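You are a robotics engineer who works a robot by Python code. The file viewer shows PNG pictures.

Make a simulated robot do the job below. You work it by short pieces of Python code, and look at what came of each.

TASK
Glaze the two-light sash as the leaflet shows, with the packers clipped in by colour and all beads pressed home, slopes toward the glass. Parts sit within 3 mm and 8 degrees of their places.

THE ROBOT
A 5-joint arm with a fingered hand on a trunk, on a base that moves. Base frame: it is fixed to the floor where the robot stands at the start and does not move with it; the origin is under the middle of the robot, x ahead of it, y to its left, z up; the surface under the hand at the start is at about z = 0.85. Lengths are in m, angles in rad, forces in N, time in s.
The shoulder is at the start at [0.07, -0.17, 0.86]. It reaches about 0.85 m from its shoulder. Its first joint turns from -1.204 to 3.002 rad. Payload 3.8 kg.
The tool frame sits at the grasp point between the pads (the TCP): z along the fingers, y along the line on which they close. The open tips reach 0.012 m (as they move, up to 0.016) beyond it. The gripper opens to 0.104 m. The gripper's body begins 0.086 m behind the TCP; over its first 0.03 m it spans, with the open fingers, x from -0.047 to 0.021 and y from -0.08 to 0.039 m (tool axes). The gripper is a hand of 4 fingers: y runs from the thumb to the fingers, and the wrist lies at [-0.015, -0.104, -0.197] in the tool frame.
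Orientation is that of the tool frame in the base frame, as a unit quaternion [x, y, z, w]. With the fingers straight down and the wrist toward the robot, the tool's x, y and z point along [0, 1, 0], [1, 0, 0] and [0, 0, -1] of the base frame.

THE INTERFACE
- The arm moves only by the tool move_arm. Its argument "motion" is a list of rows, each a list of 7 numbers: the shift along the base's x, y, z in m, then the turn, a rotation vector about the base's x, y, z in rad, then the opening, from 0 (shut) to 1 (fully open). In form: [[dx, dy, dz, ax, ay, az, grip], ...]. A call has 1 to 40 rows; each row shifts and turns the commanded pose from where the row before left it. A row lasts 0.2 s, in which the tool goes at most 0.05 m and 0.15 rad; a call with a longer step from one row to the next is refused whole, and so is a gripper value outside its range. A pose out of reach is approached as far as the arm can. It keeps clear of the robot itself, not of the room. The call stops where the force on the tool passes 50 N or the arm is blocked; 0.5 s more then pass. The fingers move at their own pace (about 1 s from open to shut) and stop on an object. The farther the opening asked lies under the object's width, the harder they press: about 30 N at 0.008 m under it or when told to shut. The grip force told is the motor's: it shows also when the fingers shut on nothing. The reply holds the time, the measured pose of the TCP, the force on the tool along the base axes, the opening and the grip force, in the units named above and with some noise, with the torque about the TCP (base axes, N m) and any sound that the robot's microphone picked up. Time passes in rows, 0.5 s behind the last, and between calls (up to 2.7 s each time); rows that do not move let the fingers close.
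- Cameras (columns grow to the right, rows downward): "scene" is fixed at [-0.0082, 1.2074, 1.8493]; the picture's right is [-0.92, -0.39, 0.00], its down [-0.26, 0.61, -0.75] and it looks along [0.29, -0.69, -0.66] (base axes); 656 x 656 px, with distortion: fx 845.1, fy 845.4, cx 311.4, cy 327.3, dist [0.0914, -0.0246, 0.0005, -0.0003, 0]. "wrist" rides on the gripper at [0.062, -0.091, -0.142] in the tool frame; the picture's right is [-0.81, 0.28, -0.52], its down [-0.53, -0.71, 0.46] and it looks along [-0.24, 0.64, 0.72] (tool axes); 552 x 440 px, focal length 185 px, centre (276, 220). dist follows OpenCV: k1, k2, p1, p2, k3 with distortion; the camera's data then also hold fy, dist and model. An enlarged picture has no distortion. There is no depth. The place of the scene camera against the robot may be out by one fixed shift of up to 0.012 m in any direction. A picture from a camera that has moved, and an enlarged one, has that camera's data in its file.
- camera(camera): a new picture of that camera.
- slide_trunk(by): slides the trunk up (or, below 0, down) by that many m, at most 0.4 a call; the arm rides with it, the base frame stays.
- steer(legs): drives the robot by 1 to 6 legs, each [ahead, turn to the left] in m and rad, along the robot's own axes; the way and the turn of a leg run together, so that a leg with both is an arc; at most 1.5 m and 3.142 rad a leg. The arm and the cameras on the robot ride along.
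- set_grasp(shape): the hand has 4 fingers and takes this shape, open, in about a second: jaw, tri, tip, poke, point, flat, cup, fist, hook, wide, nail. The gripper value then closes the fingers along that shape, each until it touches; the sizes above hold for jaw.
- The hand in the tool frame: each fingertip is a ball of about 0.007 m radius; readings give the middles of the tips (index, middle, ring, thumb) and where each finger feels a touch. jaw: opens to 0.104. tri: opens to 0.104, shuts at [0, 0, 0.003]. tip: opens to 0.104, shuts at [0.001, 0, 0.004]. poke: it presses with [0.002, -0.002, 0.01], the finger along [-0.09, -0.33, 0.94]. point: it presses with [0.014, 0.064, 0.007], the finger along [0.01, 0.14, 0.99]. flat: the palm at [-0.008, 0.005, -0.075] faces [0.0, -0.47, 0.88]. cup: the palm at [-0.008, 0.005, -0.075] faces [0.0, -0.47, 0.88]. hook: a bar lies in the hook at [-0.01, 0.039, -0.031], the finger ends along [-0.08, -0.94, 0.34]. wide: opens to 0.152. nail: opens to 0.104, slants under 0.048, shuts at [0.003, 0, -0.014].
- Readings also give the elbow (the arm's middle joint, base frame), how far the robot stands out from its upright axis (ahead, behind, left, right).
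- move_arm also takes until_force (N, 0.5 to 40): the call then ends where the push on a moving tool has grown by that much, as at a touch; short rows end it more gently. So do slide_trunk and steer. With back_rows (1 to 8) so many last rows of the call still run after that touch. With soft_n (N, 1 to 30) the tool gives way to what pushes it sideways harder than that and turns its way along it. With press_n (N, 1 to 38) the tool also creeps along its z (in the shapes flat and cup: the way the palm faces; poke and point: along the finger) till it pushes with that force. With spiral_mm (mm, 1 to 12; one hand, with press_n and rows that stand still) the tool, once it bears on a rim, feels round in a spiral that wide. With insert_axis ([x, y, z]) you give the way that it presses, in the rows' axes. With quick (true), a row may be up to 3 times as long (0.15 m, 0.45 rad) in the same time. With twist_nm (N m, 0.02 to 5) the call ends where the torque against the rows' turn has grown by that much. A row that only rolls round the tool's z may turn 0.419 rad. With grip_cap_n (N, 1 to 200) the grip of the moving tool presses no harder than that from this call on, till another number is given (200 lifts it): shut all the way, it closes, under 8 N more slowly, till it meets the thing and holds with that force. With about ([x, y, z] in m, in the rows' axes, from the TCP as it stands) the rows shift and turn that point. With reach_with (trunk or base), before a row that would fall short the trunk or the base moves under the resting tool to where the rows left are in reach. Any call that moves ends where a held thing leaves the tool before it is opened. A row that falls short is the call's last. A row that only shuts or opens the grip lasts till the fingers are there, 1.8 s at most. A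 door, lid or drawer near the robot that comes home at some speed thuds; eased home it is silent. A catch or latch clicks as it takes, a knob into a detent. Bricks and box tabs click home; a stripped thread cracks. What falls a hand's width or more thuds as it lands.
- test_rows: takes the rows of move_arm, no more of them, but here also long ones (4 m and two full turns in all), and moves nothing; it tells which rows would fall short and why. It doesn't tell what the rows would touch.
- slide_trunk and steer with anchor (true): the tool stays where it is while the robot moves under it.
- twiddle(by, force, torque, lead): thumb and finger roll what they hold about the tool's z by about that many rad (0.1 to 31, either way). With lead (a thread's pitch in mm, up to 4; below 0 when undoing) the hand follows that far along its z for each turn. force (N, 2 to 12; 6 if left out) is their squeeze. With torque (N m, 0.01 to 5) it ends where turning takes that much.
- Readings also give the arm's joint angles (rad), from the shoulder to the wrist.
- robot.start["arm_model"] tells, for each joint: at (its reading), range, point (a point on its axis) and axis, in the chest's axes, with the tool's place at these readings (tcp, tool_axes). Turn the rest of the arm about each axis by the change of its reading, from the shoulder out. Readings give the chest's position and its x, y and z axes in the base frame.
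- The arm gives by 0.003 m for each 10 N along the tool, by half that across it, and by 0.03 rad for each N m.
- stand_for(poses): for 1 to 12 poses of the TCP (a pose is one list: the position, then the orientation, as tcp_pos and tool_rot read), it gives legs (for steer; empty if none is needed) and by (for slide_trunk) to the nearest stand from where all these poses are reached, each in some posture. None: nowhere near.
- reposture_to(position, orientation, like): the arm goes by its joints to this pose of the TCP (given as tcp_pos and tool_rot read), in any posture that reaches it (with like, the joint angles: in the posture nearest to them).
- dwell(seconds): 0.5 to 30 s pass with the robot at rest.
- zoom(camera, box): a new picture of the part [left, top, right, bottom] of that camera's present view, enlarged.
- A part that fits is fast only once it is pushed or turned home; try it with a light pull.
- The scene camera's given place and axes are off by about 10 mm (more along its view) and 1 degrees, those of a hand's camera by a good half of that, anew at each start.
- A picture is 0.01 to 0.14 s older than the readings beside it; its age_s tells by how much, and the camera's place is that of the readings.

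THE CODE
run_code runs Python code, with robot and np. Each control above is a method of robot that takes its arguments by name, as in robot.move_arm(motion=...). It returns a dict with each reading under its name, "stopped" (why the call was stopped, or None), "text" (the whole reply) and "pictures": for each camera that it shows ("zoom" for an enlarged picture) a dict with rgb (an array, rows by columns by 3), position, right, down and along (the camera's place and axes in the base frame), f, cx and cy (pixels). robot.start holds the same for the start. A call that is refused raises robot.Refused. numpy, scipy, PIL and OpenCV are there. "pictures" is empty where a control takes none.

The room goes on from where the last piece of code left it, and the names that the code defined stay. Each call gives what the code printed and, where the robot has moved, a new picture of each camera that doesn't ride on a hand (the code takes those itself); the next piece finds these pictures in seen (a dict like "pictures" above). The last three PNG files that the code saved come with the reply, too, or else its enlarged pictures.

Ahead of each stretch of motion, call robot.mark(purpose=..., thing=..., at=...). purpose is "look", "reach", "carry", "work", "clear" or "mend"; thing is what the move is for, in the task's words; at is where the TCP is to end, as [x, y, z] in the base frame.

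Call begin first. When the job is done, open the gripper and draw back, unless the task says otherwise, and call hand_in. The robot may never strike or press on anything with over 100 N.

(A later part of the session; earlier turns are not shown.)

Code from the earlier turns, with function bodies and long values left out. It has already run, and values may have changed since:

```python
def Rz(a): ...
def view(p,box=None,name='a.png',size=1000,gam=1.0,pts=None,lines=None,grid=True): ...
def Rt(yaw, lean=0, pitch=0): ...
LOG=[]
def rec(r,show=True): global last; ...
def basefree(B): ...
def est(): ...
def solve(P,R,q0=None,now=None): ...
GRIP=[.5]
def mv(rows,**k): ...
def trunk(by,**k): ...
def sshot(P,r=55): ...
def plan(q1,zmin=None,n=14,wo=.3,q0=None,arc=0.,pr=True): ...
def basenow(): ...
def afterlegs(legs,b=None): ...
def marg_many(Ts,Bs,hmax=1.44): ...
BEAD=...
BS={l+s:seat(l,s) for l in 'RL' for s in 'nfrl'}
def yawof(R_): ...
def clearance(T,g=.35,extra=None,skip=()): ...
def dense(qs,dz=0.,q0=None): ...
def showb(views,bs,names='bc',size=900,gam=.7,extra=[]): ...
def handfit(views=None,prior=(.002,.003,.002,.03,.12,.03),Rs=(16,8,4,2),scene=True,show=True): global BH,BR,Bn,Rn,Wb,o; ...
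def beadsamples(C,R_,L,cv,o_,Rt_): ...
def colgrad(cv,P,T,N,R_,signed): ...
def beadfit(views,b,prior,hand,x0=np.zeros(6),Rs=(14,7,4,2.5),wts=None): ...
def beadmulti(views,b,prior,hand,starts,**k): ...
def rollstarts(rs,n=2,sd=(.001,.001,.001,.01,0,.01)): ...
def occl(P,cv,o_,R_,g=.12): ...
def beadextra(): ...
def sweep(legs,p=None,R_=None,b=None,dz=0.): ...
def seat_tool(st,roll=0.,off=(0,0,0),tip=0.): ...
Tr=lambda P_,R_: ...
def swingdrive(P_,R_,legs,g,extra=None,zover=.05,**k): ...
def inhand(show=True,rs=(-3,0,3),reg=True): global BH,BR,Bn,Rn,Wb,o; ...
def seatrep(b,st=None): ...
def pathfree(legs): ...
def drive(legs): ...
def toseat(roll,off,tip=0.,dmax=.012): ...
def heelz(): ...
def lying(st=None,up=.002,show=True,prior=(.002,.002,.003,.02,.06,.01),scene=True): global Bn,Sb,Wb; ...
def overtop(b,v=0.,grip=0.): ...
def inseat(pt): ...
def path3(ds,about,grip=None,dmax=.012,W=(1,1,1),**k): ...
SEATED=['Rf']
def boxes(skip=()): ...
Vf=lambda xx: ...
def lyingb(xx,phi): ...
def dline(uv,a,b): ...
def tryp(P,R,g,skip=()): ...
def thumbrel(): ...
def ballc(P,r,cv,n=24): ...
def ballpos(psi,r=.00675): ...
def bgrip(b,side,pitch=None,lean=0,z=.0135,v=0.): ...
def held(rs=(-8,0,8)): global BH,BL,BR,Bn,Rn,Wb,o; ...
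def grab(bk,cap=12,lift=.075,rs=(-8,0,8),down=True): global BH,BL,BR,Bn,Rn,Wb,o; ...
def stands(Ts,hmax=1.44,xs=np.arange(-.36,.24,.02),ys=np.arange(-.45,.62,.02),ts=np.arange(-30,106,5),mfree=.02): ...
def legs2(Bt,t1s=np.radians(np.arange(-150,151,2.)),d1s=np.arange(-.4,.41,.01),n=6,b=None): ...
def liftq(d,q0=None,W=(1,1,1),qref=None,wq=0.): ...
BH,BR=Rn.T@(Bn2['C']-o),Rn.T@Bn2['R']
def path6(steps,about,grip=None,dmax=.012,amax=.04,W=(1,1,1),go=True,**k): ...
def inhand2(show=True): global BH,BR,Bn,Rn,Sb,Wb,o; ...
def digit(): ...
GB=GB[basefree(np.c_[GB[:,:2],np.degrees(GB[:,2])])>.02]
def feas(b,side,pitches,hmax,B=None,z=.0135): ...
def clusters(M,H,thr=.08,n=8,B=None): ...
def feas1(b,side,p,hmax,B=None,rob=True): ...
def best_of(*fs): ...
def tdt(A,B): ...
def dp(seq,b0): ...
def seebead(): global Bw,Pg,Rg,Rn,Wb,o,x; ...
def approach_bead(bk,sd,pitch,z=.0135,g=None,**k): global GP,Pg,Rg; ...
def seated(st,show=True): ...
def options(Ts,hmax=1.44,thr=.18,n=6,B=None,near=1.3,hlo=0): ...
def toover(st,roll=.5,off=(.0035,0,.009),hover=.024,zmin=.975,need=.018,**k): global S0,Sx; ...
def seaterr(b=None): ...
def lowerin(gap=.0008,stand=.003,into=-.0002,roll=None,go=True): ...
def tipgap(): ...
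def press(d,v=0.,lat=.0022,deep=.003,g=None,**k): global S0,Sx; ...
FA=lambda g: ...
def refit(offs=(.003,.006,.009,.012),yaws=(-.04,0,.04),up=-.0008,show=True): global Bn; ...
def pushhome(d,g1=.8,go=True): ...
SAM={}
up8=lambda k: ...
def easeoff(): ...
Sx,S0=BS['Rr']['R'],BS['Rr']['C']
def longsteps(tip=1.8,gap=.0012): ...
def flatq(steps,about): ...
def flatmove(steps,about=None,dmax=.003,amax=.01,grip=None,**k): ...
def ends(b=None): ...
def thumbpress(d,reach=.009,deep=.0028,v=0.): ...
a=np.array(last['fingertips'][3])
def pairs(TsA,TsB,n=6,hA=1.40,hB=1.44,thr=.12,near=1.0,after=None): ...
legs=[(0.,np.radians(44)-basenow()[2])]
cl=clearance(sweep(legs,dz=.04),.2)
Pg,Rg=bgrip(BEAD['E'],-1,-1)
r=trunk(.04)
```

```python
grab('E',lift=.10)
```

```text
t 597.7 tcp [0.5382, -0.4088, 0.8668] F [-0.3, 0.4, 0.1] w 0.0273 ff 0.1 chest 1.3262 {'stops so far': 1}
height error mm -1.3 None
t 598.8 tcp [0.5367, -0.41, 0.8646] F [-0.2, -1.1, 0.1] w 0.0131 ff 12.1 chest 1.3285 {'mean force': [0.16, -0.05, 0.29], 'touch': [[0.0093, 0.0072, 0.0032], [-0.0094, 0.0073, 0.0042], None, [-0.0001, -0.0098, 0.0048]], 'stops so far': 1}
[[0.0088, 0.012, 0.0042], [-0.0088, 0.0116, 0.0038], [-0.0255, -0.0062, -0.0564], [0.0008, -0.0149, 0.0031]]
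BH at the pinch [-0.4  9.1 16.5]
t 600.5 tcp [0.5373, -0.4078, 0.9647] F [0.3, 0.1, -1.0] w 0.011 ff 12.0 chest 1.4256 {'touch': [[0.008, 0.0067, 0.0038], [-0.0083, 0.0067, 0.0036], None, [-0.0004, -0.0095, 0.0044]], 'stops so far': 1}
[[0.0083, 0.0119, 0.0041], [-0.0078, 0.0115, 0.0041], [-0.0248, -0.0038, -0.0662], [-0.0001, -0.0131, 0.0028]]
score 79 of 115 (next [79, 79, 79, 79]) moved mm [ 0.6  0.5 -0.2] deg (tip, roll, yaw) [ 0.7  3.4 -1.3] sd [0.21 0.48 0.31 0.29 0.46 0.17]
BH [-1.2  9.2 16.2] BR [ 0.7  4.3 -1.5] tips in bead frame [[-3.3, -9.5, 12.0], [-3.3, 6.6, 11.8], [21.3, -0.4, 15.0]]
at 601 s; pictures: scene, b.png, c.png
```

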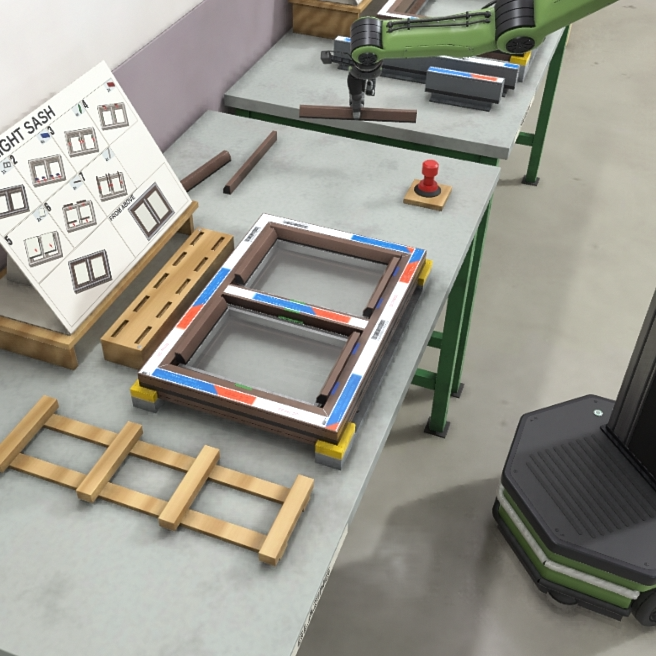

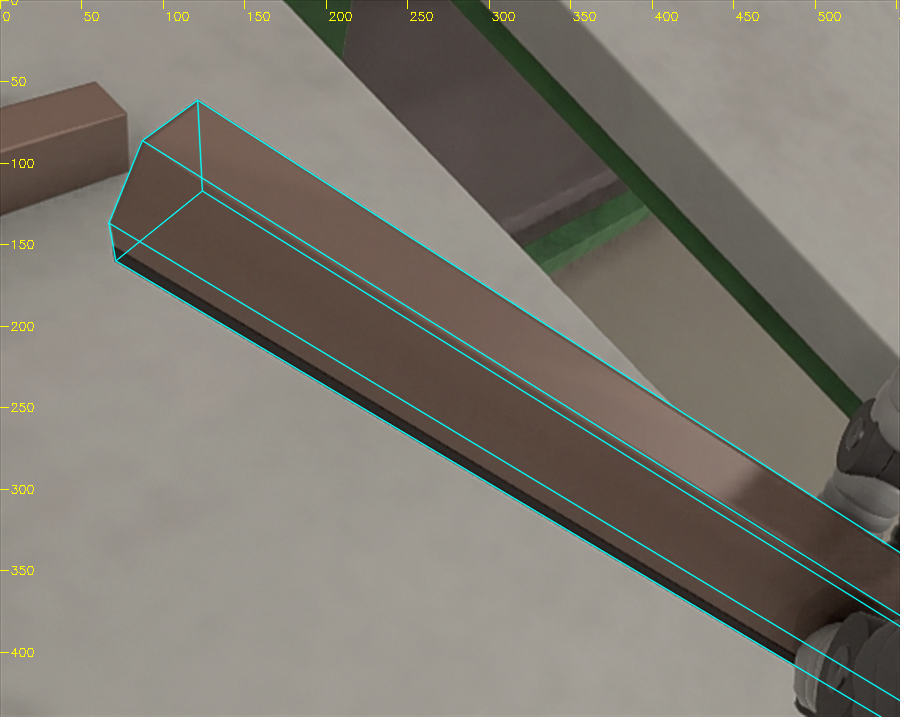

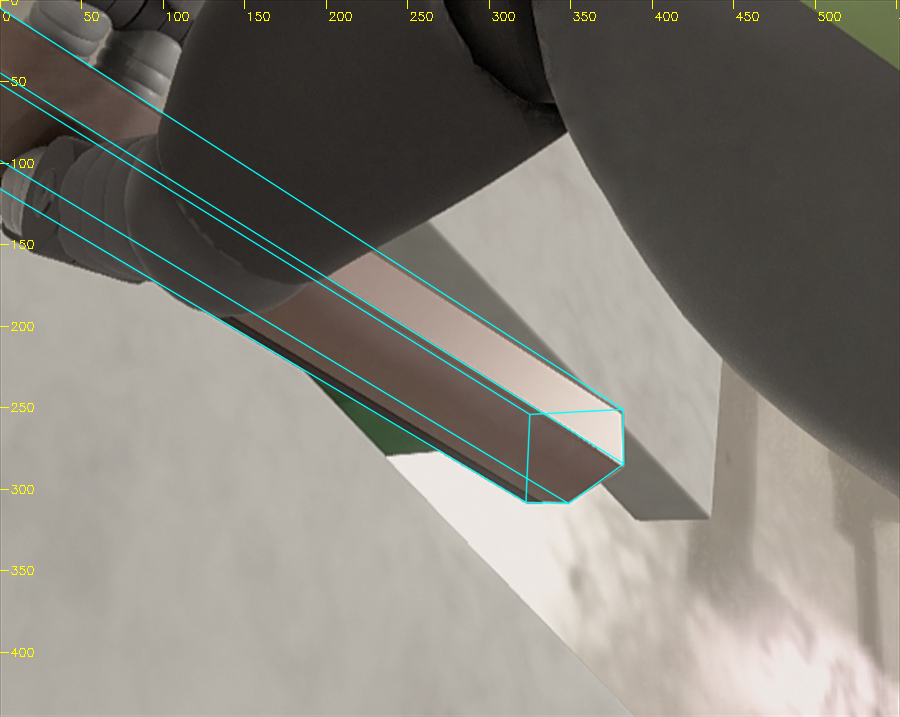

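```python
print([(l['time_s'],l['heard']) for l in LOG if l.get('heard')])
Ts=[seat_tool('Rl',r_,(0,0,.009)) for r_ in (-3,0,2)]
Rp=Rt(90.9,0,10);Pp=BS['Rr']['C']+BS['Rr']['R']@[.019,0,.014]-Rp@FA(.8)
TsC=[bgrip(BEAD['C'],1,p,z=.015) for p in (11,)]
opts=[(d_,np.radians(t)) for d_ in np.arange(.12,.42,.02) for t in np.arange(4,30,2.)]
Bo=np.array([afterlegs([o_]) for o_ in opts]);m,h,q=marg_many(Ts+[(Pp,Rp)]+TsC,Bo,hmax=1.44);fr=basefree(np.c_[Bo[:,:2],np.degrees(Bo[:,2])])
for i in np.argsort(-np.minimum(m[:,:4].min(1),fr*5))[:6]: print(round(opts[i][0],2),round(np.degrees(opts[i][1])),np.round(Bo[i],3),np.round(m[i],2),np.round(h[i],2),np.round(np.degrees(q[i,1])),round(fr[i],3))
```

```text
[(42.0, 'snap'), (43.1, 'pop'), (47.9, 'snap'), (72.3, 'snap'), (97.8, 'snap'), (120.3, 'snap'), (143.4, 'snap'), (171.1, 'snap'), (195.3, 'snap'), (217.1, 'snap'), (243.4, 'snap'), (260.7, 'snap'), (442.7, 'snap'), (490.0, 'snap'), (521.4, 'snap'), (556.8, 'snap'), (587.0, 'snap'), (588.1, 'pop')]
0.12 24 [-0.139 -0.151  1.182] [0.25 0.3  0.34 0.24 0.02] [1.23 1.22 1.21 1.38 1.22] [-48. 130.  92.  16. 110.] 0.15
0.14 22 [-0.126 -0.136  1.147] [0.23 0.28 0.31 0.23 0.06] [1.23 1.22 1.21 1.38 1.24] [-47. 131.  97.  13. 110.] 0.149
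0.16 20 [-0.112 -0.121  1.112] [0.2  0.25 0.29 0.23 0.11] [1.22 1.21 1.21 1.38 1.25] [-46. 133. 101.  11. 110.] 0.148
0.12 22 [-0.138 -0.152  1.147] [0.19 0.23 0.26 0.29 0.01] [1.2  1.19 1.18 1.37 1.22] [-46. 134.  93.  18. 113.] 0.148
0.12 26 [-0.141 -0.15   1.217] [0.23 0.28 0.3  0.18 0.03] [1.25 1.24 1.24 1.39 1.23] [-50. 126.  91.  14. 108.] 0.152
0.14 24 [-0.128 -0.135  1.182] [0.24 0.29 0.32 0.18 0.08] [1.25 1.24 1.24 1.4  1.24] [-49. 127.  96.  11. 108.] 0.152
at 601 s; pictures: none, as the robot has not moved
```

```python
TsL=[bgrip(up8('Lr'),1,p,z=.015) for p in (13,)]
m,h,q=marg_many(Ts+[(Pp,Rp)]+TsC+TsL,Bo,hmax=1.44)
for i in np.argsort(-np.minimum(m.min(1),fr*5))[:8]: print(round(opts[i][0],2),round(np.degrees(opts[i][1])),np.round(Bo[i],3),np.round(m[i],2),np.round(h[i],2),np.round(np.degrees(q[i,1])),np.round(np.degrees(q[i,4])),round(fr[i],3))
```

```text
0.18 20 [-0.1   -0.105  1.112] [0.24 0.3  0.34 0.17 0.17 0.17] [1.24 1.24 1.23 1.4  1.27 1.13] [-47. 130. 104.   6. 107.] [-56.  82.  48.   0. 132.] 0.15
0.26 14 [-0.042 -0.049  1.007] [0.18 0.25 0.3  0.13 0.39 0.17] [1.24 1.23 1.23 1.41 1.33 1.13] [-45. 133. 120.  -5. 106.] [-44.  72.  53.  -3. 112.] 0.153
0.2 18 [-0.086 -0.091  1.077] [0.21 0.27 0.31 0.17 0.22 0.13] [1.24 1.23 1.23 1.4  1.28 1.12] [-46. 132. 109.   4. 108.] [-54.  81.  51.  -2. 128.] 0.15
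0.24 16 [-0.058 -0.062  1.042] [0.22 0.29 0.33 0.13 0.34 0.23] [1.25 1.24 1.24 1.41 1.31 1.14] [-46. 131. 116.  -3. 105.] [-47.  74.  51.  -2. 117.] 0.153
0.22 18 [-0.074 -0.075  1.077] [0.25 0.32 0.35 0.13 0.29 0.28] [1.26 1.25 1.25 1.41 1.3  1.15] [-48. 129. 112.  -0. 105.] [-49.  76.  49.  -1. 122.] 0.153
0.16 22 [-0.115 -0.12   1.147] [0.26 0.31 0.33 0.17 0.13 0.2 ] [1.25 1.24 1.23 1.4  1.25 1.13] [-48. 128. 100.   9. 107.] [-59.  84.  45.   2. 136.] 0.151
0.16 24 [-0.117 -0.118  1.182] [0.23 0.27 0.3  0.12 0.14 0.35] [1.27 1.26 1.26 1.41 1.26 1.17] [-50. 124.  99.   7. 105.] [-58.  81.  42.   4. 135.] 0.154
0.2 20 [-0.089 -0.089  1.112] [0.26 0.3  0.33 0.12 0.24 0.31] [1.26 1.26 1.25 1.41 1.28 1.16] [-49. 127. 108.   2. 104.] [-52.  78.  47.   0. 126.] 0.153
at 601 s; pictures: none, as the robot has not moved
```

```python
legs=[(.21,np.radians(19))];cl=clearance(sweep(legs),.12,beadextra());print(cl,sweep(legs)[-1][0])
B1=afterlegs(legs);b0=basenow();P_,R_=seat_tool('Rl',0,(-.003,0,.016));Rd=Rz(b0[2]-B1[2]);Pv,Rv=Rd@(P_-[B1[0],B1[1],0])+[b0[0],b0[1],0],Rd@R_
q,dh=solve(Pv,Rv);qs=plan(q,zmin=.98);print(dh,clearance(dense(qs),.12,beadextra()),Pv);print(np.round([np.r_[t[0],yawof(t[1])] for t in dense(qs)][::4],3))
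```

```text
{'leaflet': -0.031, 'ledge': 0.014, 'sash': 0.03} [0.6743 0.0101 0.9644]
plan: turn-off 20.0 deg, max tilt 16.9, zmin 0.980, step max 0.21 mean 0.16, side 0.032
-0.17047645713400736 {'bench': 0.094, 'lifter': 0.095, 'beadC': 0.104} [ 0.3572 -0.1576  0.9386]
[[  0.538  -0.408   0.964 -71.331]
 [  0.549  -0.395   0.98  -57.257]
 [  0.531  -0.373   0.981 -42.583]
 [  0.5    -0.352   0.98  -28.271]
 [  0.472  -0.336   0.99  -14.316]
 [  0.448  -0.317   1.007  -0.149]
 [  0.426  -0.293   1.026  14.192]
 [  0.411  -0.265   1.045  28.309]
 [  0.397  -0.235   1.063  42.074]
 [  0.384  -0.204   1.081  55.251]
 [  0.37   -0.172   1.1    67.629]]
at 601 s; pictures: none, as the robot has not moved
```

```python
Sx,S0=BS['Rl']['R'],BS['Rl']['C']
swingdrive(P_,R_,legs,0.,beadextra(),zmin=.98,need=.03)
d=inhand2(show=False) if False else None
o_,R_=est();print('heel in seat axes',np.round(Sx.T@(o_+R_@BH-S0)*1e3,1))
trunk(.030-heelz());d=inhand2();print(tipgap(),last['fingertips'])
print(np.round(flatq([((.001,0),(0,0,0)),((0,.001),(0,0,0)),((0,0),(1,0,0)),((0,0),(0,1,0)),((0,0),(0,0,1))],BH)[1]*1e3,2))
```

```text
up 0.000 {'bench': 0.094, 'lifter': 0.094, 'beadC': 0.104} max tilt 17
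t 606.2 tcp [0.3599, -0.1559, 1.11] F [0.2, -0.4, -0.2] w 0.0102 ff 12.3 chest 1.4255 {'touch': [[0.009, 0.007, 0.0041], [-0.0081, 0.0065, 0.005], None, [-0.0001, -0.0078, 0.0059]], 'stops so far': 1}
drive {'seatedRf': 0.162, 'seatedRr': 0.162, 'seatedRn': 0.162}
t 608.0 tcp [0.4272, 0.1853, 1.1122] F [-0.2, 0.1, -0.9] w 0.0112 ff 11.8 chest 1.4256 {'touch': [[0.0091, 0.0074, 0.0043], [-0.008, 0.0066, 0.0054], None, [0.0001, -0.0078, 0.0055]], 'stops so far': 1}
base [-0.0819 -0.0845 62.5024]
heel in seat axes [ -2.5   4.  189.1]
t 610.4 tcp [0.4271, 0.188, 0.952] F [-0.1, 0.1, -0.8] w 0.0112 ff 11.6 chest 1.2678 {'touch': [[0.0088, 0.0082, 0.0043], [-0.0085, 0.0071, 0.0047], None, [0.0006, -0.0086, 0.0053]], 'stops so far': 1}
reg pts 21 lines 81 rms 0.19 off mm [-1.6464 -0.8129  0.1359] mrad [0.598  1.1212 1.2337]
score 156 of 214 (next [156, 156, 155, 155]) moved mm [0.3 1.6 0.2] deg (tip, roll, yaw) [-1.1  3.6  0.5] sd [0.05 0.13 0.07 0.04 0.3  0.03]
bead at: off wall -4.6, along 5.1, up 30.1 mm; tip, roll, yaw [-1.1  3.7  0.2] heel ends (off wall, up) [[-4.2, 32.4], [-5.1, 27.7]]
0.020584329950839586 [[0.0088, 0.0116, 0.0041], [-0.0078, 0.0115, 0.0041], [-0.0248, -0.0038, -0.0662], [0.0001, -0.0131, 0.0028]]
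[-1.14  0.06 -1.69  2.24  1.13]
at 610 s; pictures: scene, b.png, c.png, a.png
```

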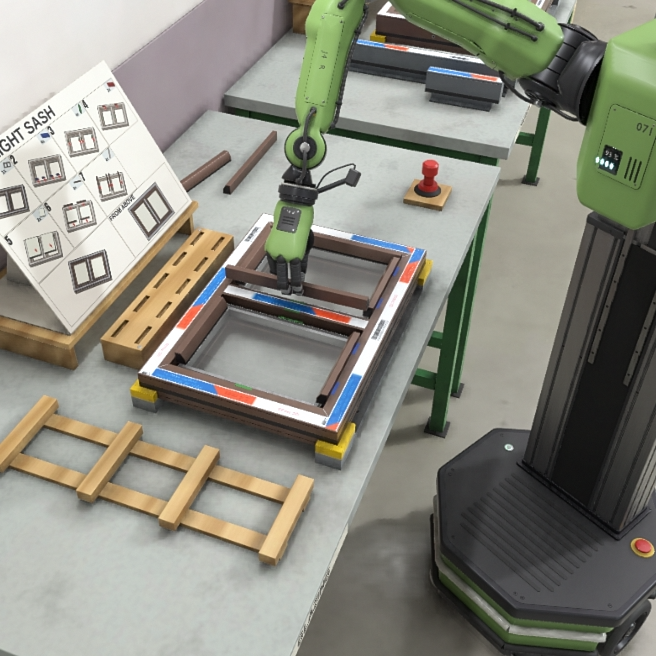

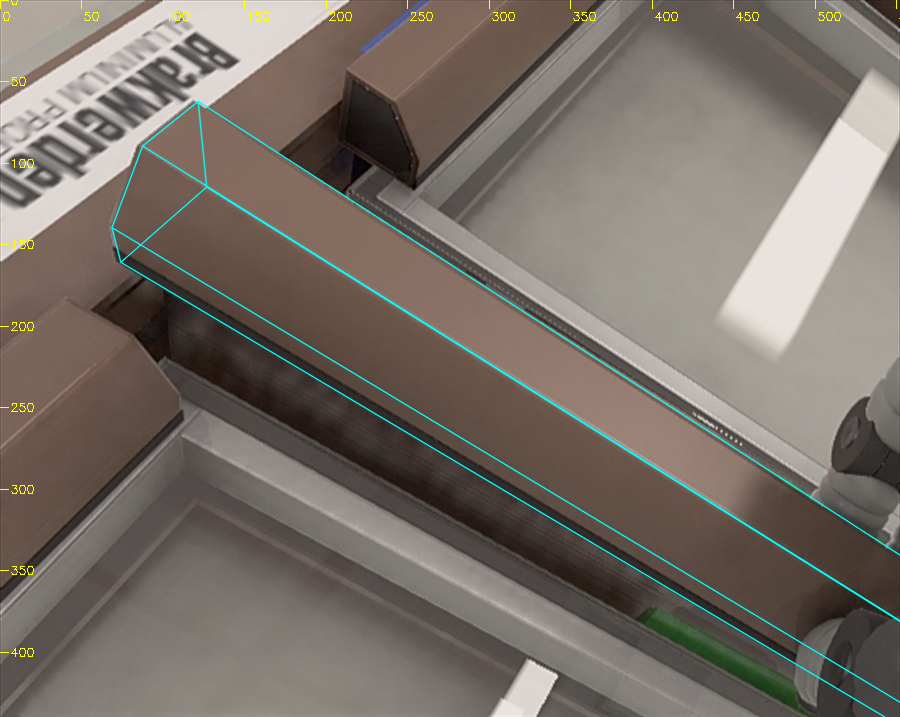

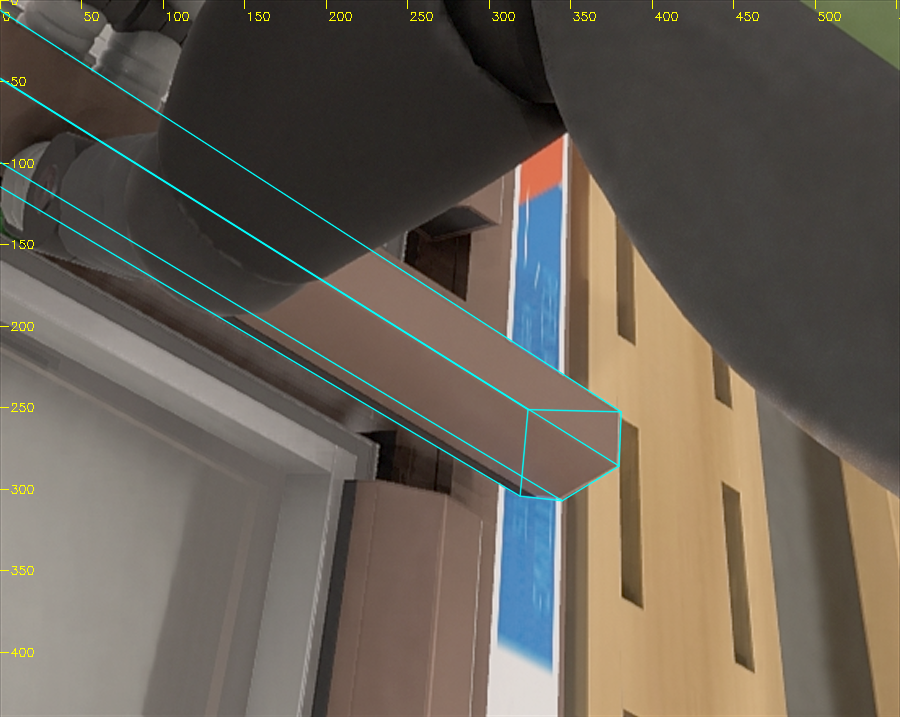

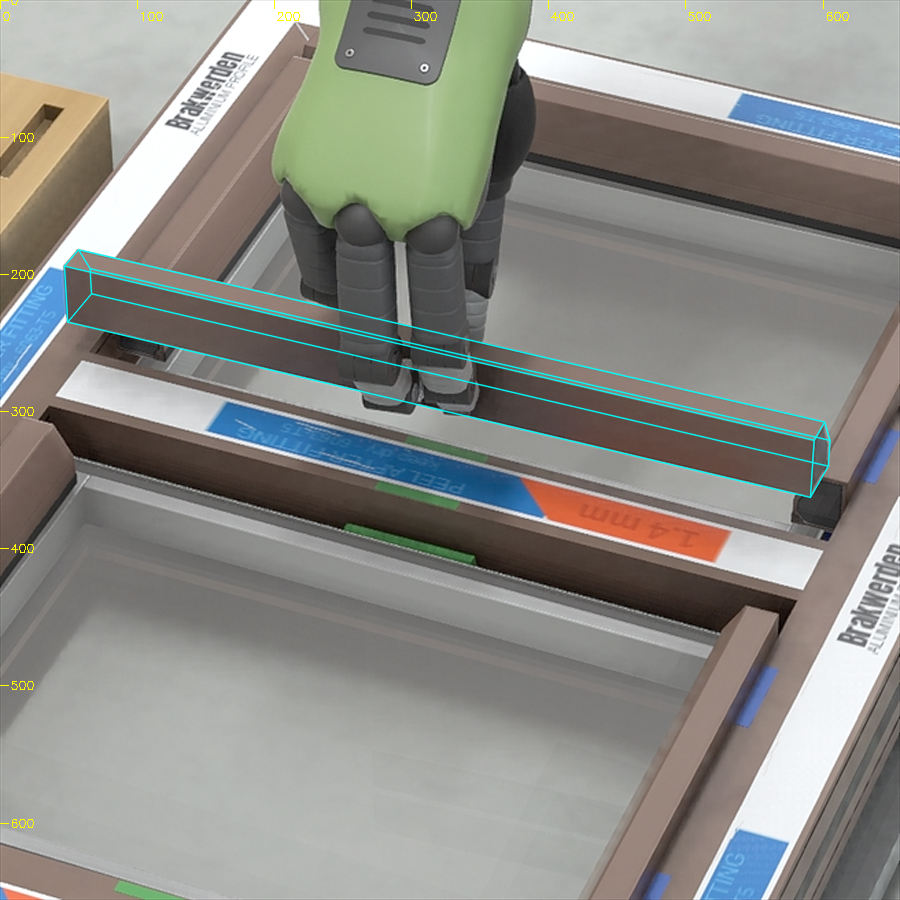

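```python
d,a=seaterr();a=np.degrees(a);T_=(-.7-a[0],.6-a[1],-a[2])
stp=[((-.0028-d[0],-.0016-d[1]),T_),((.0012-d[0],-.0016-d[1]),T_)];print(d[2]+flatq(stp,BH)[1])
r=flatmove(stp,dmax=.003,amax=.015);print(r.get('heard'));d=inhand2();print(tipgap())
```

```text
[0.0192 0.015 ]
height gives mm [-10.8 -15. ]
t 612.2 tcp [0.4202, 0.1853, 0.937] F [0.8, 0.8, -1.3] w 0.0117 ff 11.8 chest 1.2681 {'touch': [[0.0086, 0.0075, 0.0042], [-0.0074, 0.0063, 0.0045], None, [-0.0004, -0.0085, 0.0058]], 'stops so far': 1}
None
reg pts 29 lines 117 rms 0.19 off mm [-1.06   -0.2351  0.7409] mrad [0.7362 2.1675 1.5593]
score 156 of 207 (next [155, 155, 155, 154]) moved mm [ 0.3 -0.2  0.4] deg (tip, roll, yaw) [ 1.1  1.5 -0.1] sd [0.05 0.1  0.07 0.05 0.27 0.03]
bead at: off wall 1.0, along -1.5, up 15.3 mm; tip, roll, yaw [0.3 2.3 0.1] heel ends (off wall, up) [[1.1, 14.5], [0.8, 16.1]]
0.005510581020622407
at 612 s; pictures: scene, b.png, c.png, a.png
```

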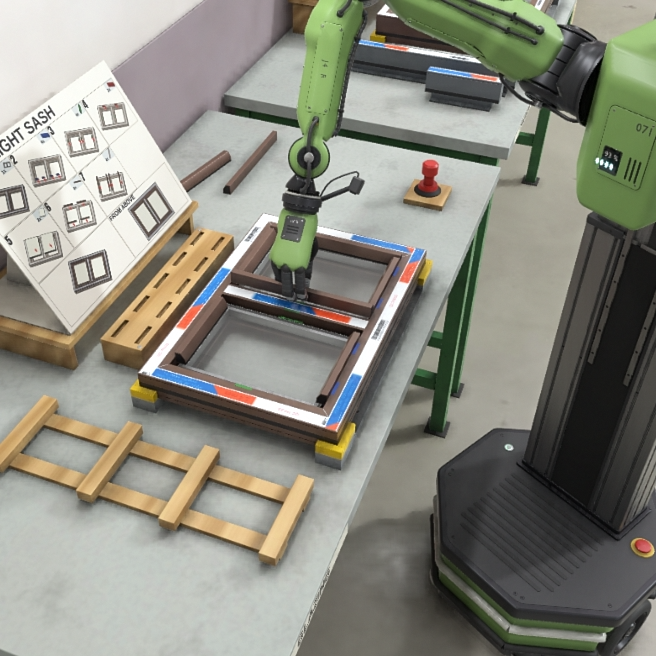

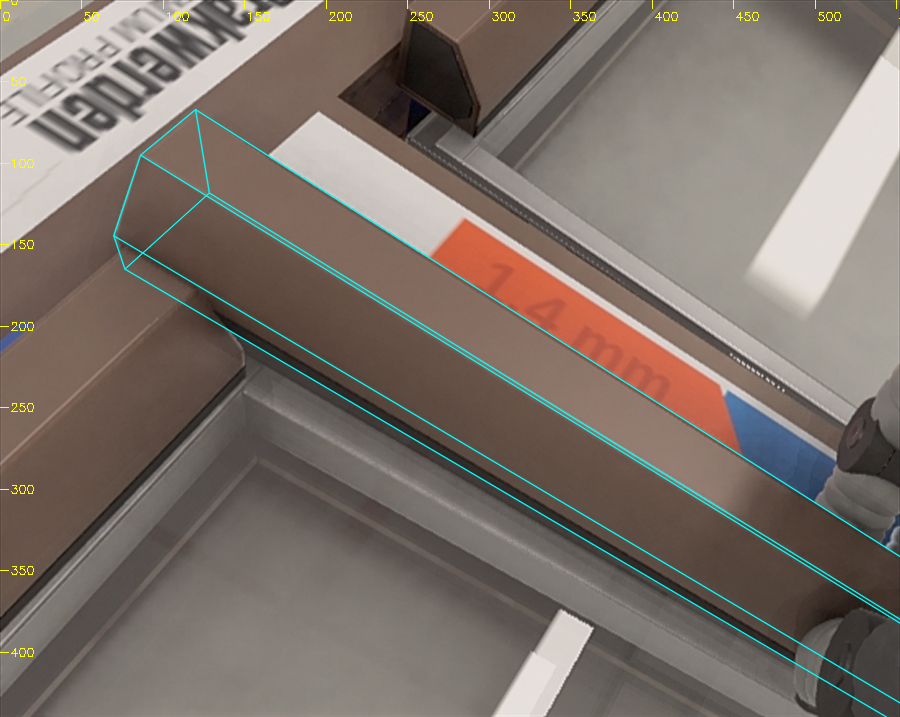

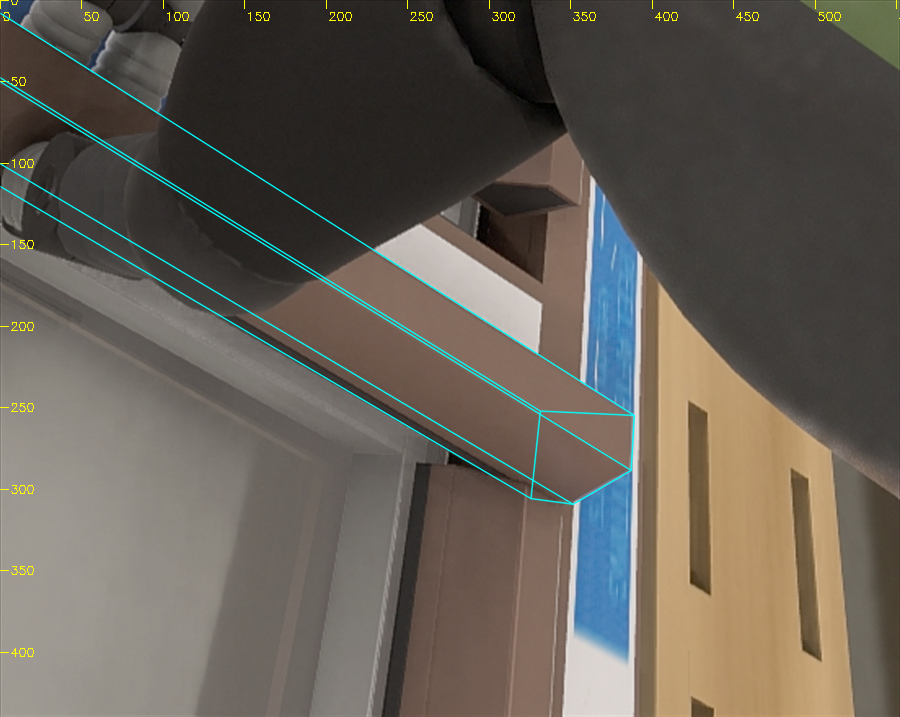

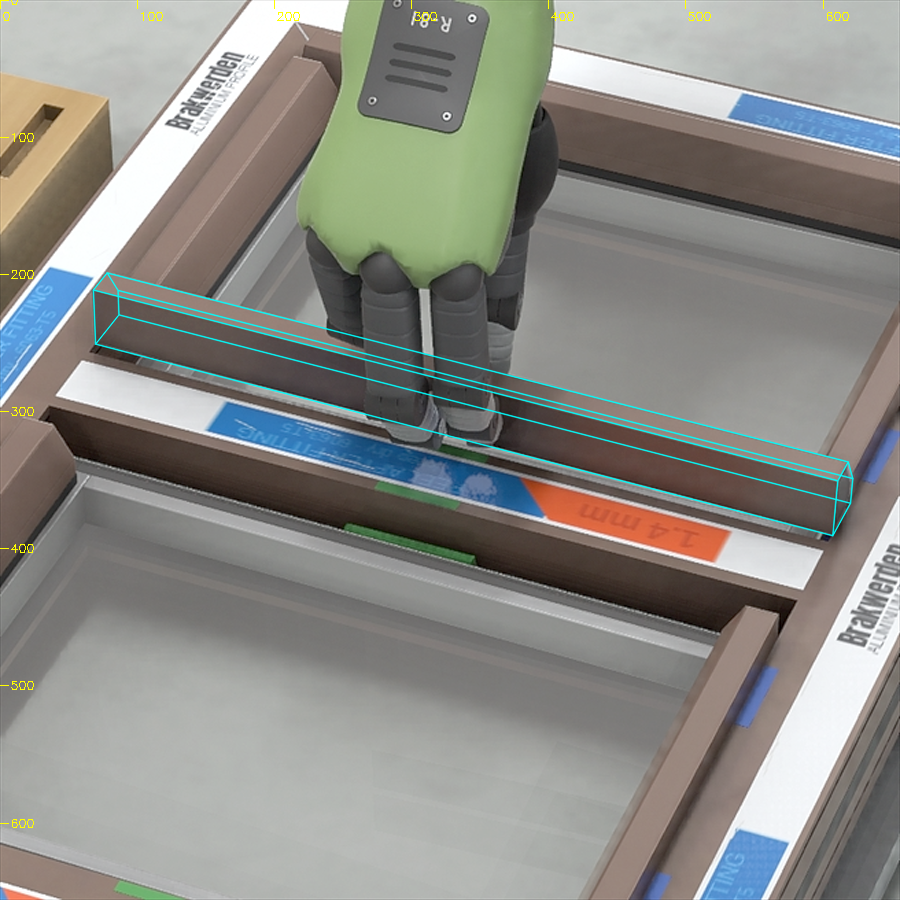

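```python
stp=[((-.0001,0),(-.7,-2.6,0)),((-.0002,.0019),(-.7,-2.65,0)),((-.0002,.0019),(-.3,-2.35,0))]
r=flatmove(stp,dmax=.0015,amax=.012);print(r.get('heard'));d=inhand2();print(tipgap())
E=ends()
if E[:,2].max()<.0117:
    r=mv([[0,0,0,0,0,0,.15],[0,0,0,0,0,0,.19]]);print(r.get('heard'),r['fingertips']);d=lying(up=-.0005)
```

```text
height gives mm [-5.6 -5.7 -5.7]
t 614.1 tcp [0.422, 0.1855, 0.9305] F [-0.4, 0.3, 0.4] w 0.0114 ff 11.7 chest 1.2681 {'touch': [[0.0089, 0.0079, 0.0045], [-0.0085, 0.0073, 0.0035], None, [-0.0007, -0.0081, 0.0049]], 'stops so far': 1}
None
reg pts 30 lines 121 rms 0.17 off mm [-2.1201 -0.4119 -0.9382] mrad [0.6827 1.7088 2.5179]
score 148 of 207 (next [147, 147, 147, 146]) moved mm [ 0.1 -0.1 -0.5] deg (tip, roll, yaw) [-0.5  0.6  0.2] sd [0.05 0.1  0.07 0.05 0.28 0.03]
bead at: off wall 0.6, along 0.2, up 8.6 mm; tip, roll, yaw [-0.4  0.4  0.1] heel ends (off wall, up) [[0.7, 9.6], [0.5, 7.7]]
-0.0003725882358588395
t 615.2 tcp [0.4221, 0.1854, 0.9307] F [-0.5, -0.6, 1.5] w 0.0206 ff 0.1 chest 1.2681 {'mean force': [-0.11, -0.08, 0.72], 'touch': [[0.0047, 0.0181, 0.0111], None, None, None], 'stops so far': 1}
None [[0.0085, 0.0157, 0.003], [-0.0092, 0.0153, 0.0025], [-0.0248, -0.0038, -0.0662], [0.0004, -0.0165, 0.0029]]
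reg pts 35 lines 157 rms 0.17 off mm [-2.0859 -0.4267 -0.9928] mrad [1.0849 1.1889 2.5206]
score 131 of 214 (next [130, 130, 130, 130]) moved mm [ 0.7 -0.1 -0.2] deg (tip, roll, yaw) [0.  0.8 0.1] sd [0.05 0.12 0.08 0.06 0.28 0.03]
bead at: off wall 1.0, along -0.1, up -0.6 mm; tip, roll, yaw [0.  0.8 0.1] heel ends (off wall, up) [[1.1, -0.7], [0.9, -0.6]]
at 615 s; pictures: scene, b.png, c.png, a.png
```

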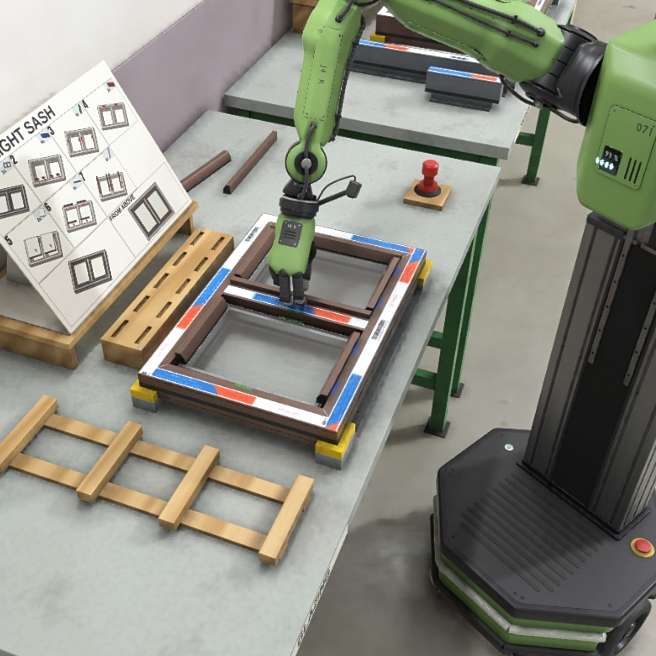

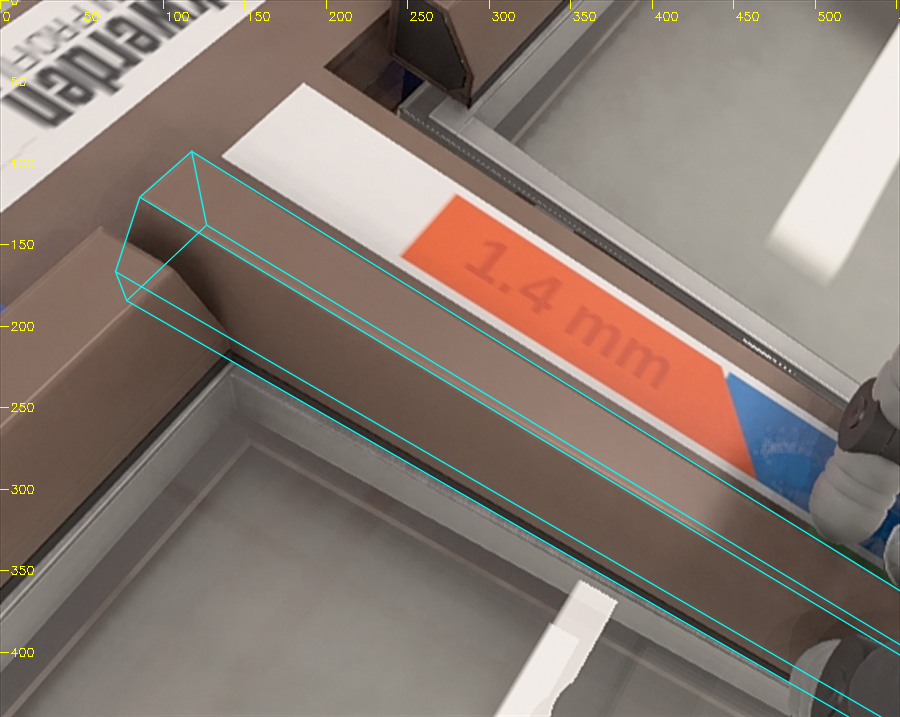

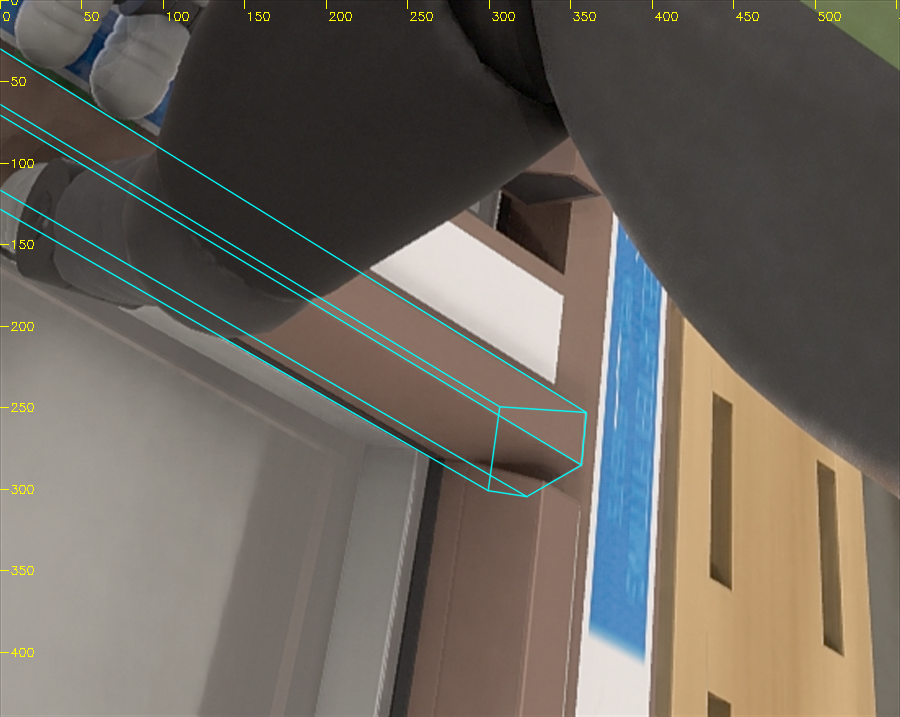

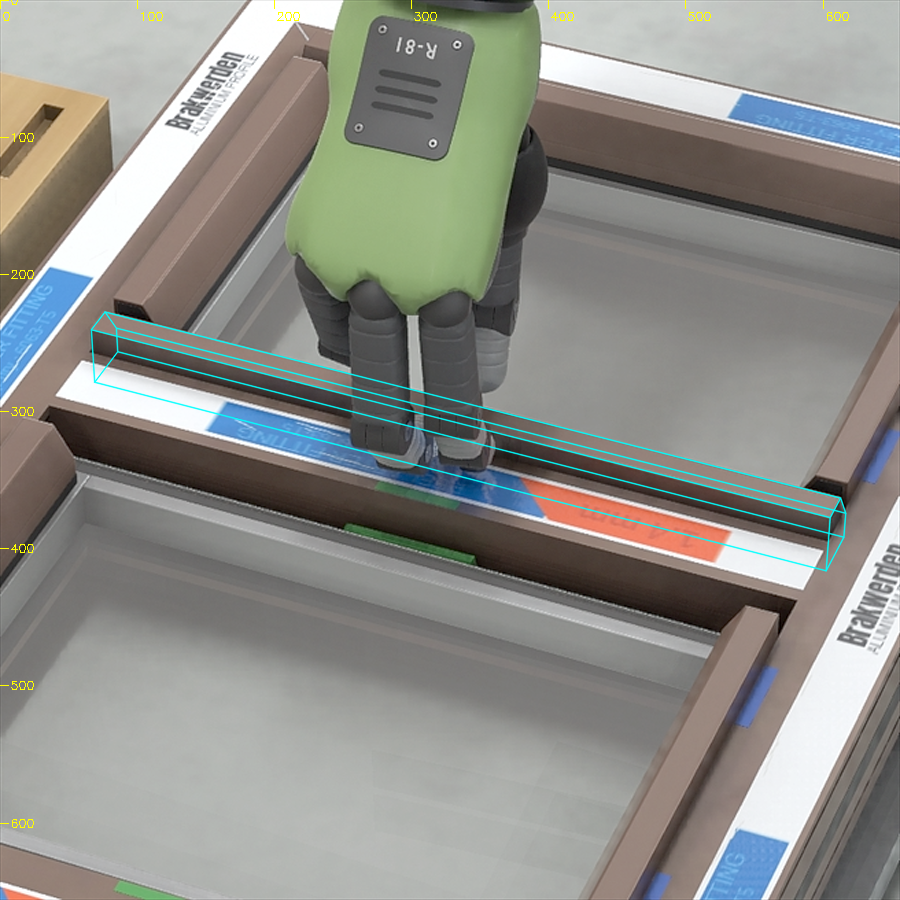

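```python
for k in ('Rf','Rn','Lf','Ln','Rr'):
    print(k,end=' ');seated(k,show=False)
Sa=sshot(BS['Rr']['C']+BS['Rr']['R']@[.01,-.11,.01],28);Sb_=sshot(BS['Rr']['C']+BS['Rr']['R']@[.01,.11,.01],28)
showb([Sa,Sb_],[BS['Rr'],BS['Rf'],BS['Rn']],'ab')
Sc=sshot(BS['Rr']['C']+BS['Rr']['R']@[.01,0,.01],60);view(Sc,name='c.png',size=1000,gam=.7)
```

```text
Rf score 74 of 143 (next []) moved mm [-0.1 -0.2  0. ] deg (tip, roll, yaw) [0.3 2.4 0.1] sd [0.36 0.72 0.6  0.14 0.55 0.1 ]
bead at: off wall -0.7, along -0.1, up 0.4 mm; tip, roll, yaw [0.3 2.4 0.1] heel ends (off wall, up) [[-0.7, -0.1], [-0.8, 0.8]]
Rn score 88 of 143 (next []) moved mm [ 0.6  0.1 -0.1] deg (tip, roll, yaw) [-0.4  0.9 -0.1] sd [0.21 0.76 0.63 0.16 0.27 0.07]
bead at: off wall 0.4, along 0.1, up 0.0 mm; tip, roll, yaw [-0.4  0.9 -0.1] heel ends (off wall, up) [[0.2, 0.6], [0.5, -0.5]]
Lf score 116 of 143 (next []) moved mm [0.2 0.  0.3] deg (tip, roll, yaw) [ 0.1  0.8 -0.2] sd [0.38 0.63 0.65 0.11 0.31 0.07]
bead at: off wall -0.0, along 0.1, up 0.4 mm; tip, roll, yaw [ 0.1  0.8 -0.2] heel ends (off wall, up) [[-0.3, 0.3], [0.3, 0.5]]
Ln score 86 of 143 (next []) moved mm [ 0.4 -0.2  0.1] deg (tip, roll, yaw) [-0.2  0.8 -0. ] sd [0.23 0.68 0.7  0.14 0.24 0.06]
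bead at: off wall 0.2, along -0.2, up 0.2 mm; tip, roll, yaw [-0.2  0.8 -0. ] heel ends (off wall, up) [[0.1, 0.5], [0.2, -0.1]]
Rr score 60 of 143 (next []) moved mm [-0.  -0.4  0.1] deg (tip, roll, yaw) [ 0.1  1.5 -0.3] sd [0.76 0.3  0.58 0.22 1.09 0.28]
bead at: off wall -0.4, along -0.3, up 0.3 mm; tip, roll, yaw [ 0.1  1.5 -0.3] heel ends (off wall, up) [[-1.0, 0.1], [0.2, 0.4]]
at 615 s; pictures: a.png, b.png, c.png
```

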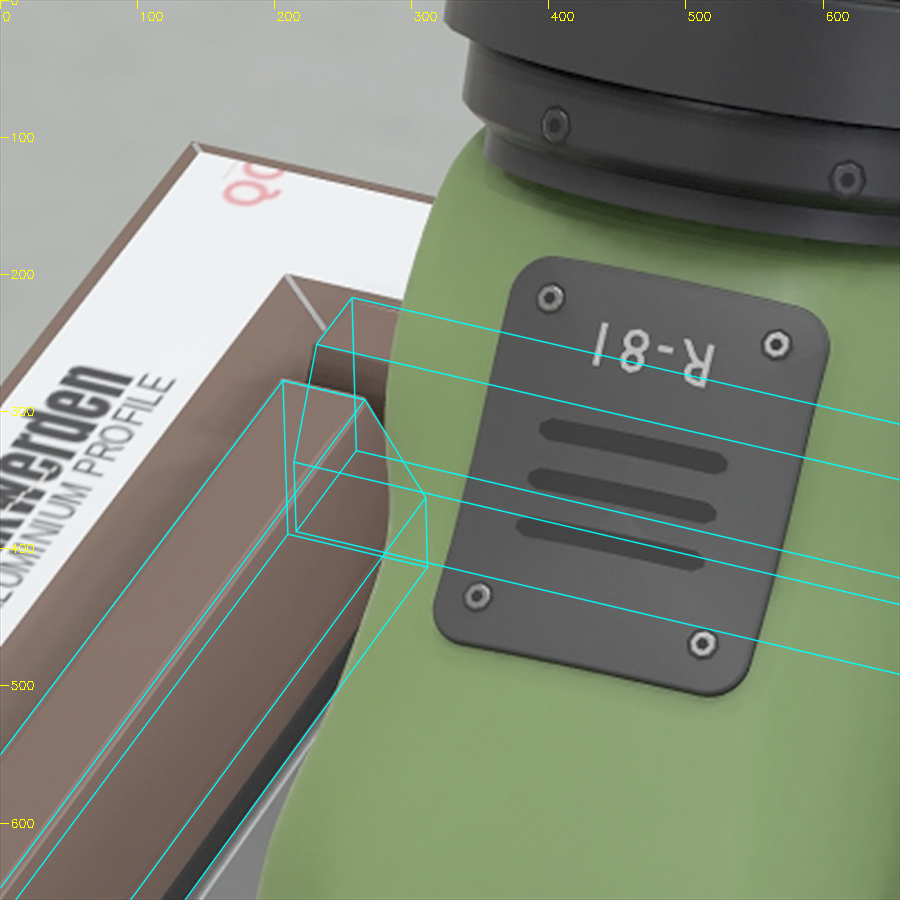

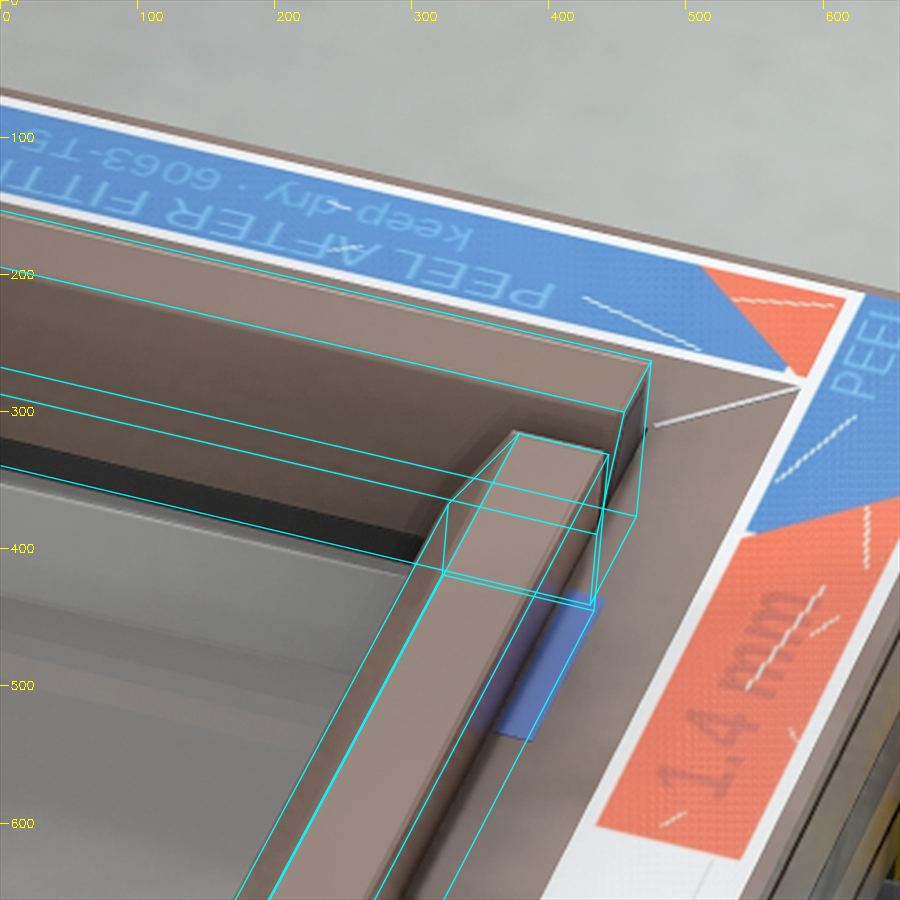

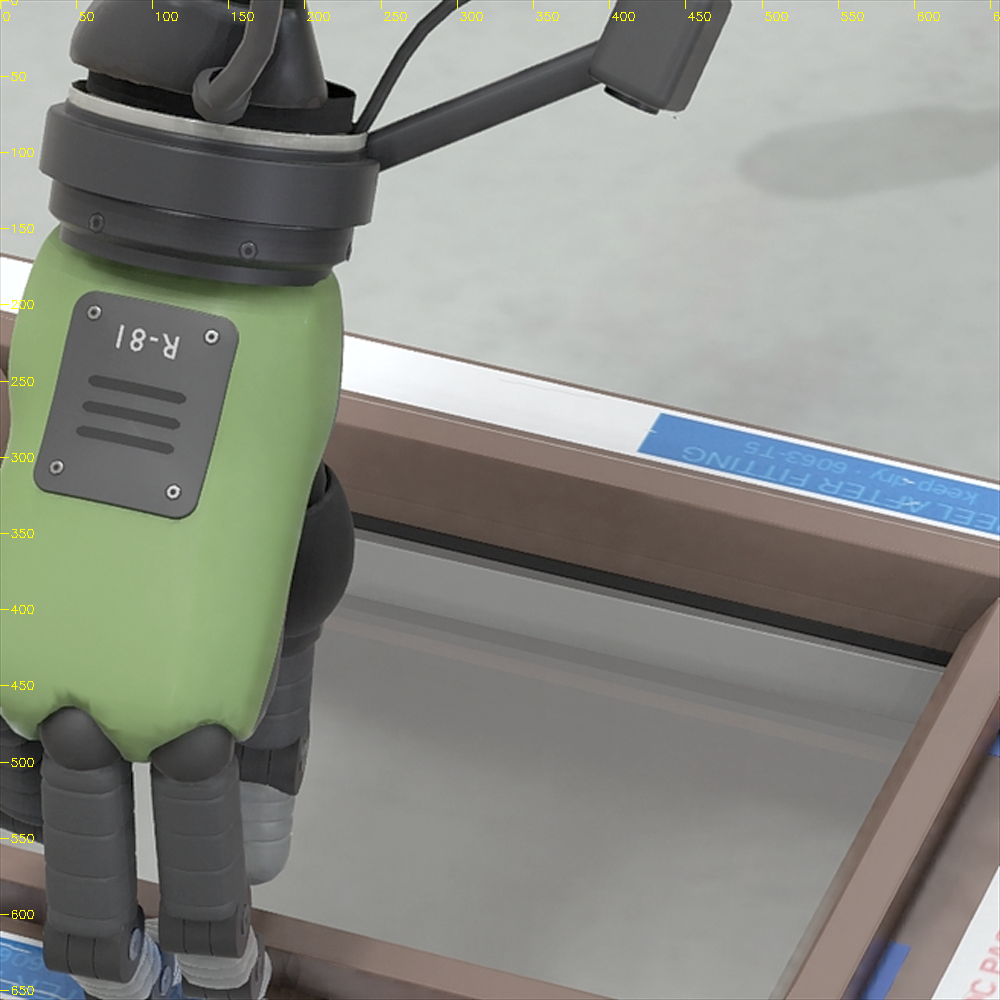

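```python
def thumbpress(d,reach=.0068,deep=.0032,v=0.,uo=.0100,out=.0006,W=(1,5,1)):
    a=np.array([0,-.0072-.0525*GRIP[0],.003]);p=inseat(a);u=d[0]+uo;top=max(d[2],-.0008)+.022+reach;print('thumb at',np.round(p*1e3,1))
    W_=[[p[0]+.001*np.sign(u-p[0]),p[1],max(p[2]+.002,top+.001)],[(p[0]+u)/2,(p[1]+v)/2,top+.004],[u,v,top+.003],[u,v,top],[u+out,v,top-deep]]
    robot.mark(purpose='work',thing='long bead',at=[float(t) for t in S0+Sx@W_[3]])
    r=path6([(Sx@(np.array(w)-p),None) for w in W_],a,dmax=.005,W=W);print(r['stopped'],'heard',r.get('heard'),'thumb at',np.round(inseat(np.array(r['fingertips'][3]))*1e3,1));return r
r=thumbpress(d);d=lying(up=-.0005)
```

```text
thumb at [25.2 -1.4 25.5]
turn given up (tip, roll, yaw) [ 4.  -0.3 -2.6]
t 617.1 tcp [0.4242, 0.1995, 0.9333] F [-0.2, -0.1, 8.5] w 0.022 ff 0.0 chest 1.2683 {'touch': [[0.0138, 0.0159, 0.0114], None, None, [-0.0002, -0.0163, 0.0088]], 'heard': 'snap', 'stops so far': 1}
None heard snap thumb at [13.4 -0.2 26.2]
reg pts 34 lines 176 rms 0.13 off mm [-2.3906  0.8298  0.6276] mrad [1.3508 1.6939 1.1718]
score 127 of 203 (next [126, 126, 126, 125]) moved mm [ 0.  -0.1  0.3] deg (tip, roll, yaw) [0.  0.9 0.1] sd [0.04 0.13 0.09 0.06 0.24 0.03]
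bead at: off wall 0.3, along -0.1, up -0.1 mm; tip, roll, yaw [0.  0.9 0.1] heel ends (off wall, up) [[0.5, -0.2], [0.2, -0.1]]
at 617 s; pictures: scene, b.png, c.png, a.png
```

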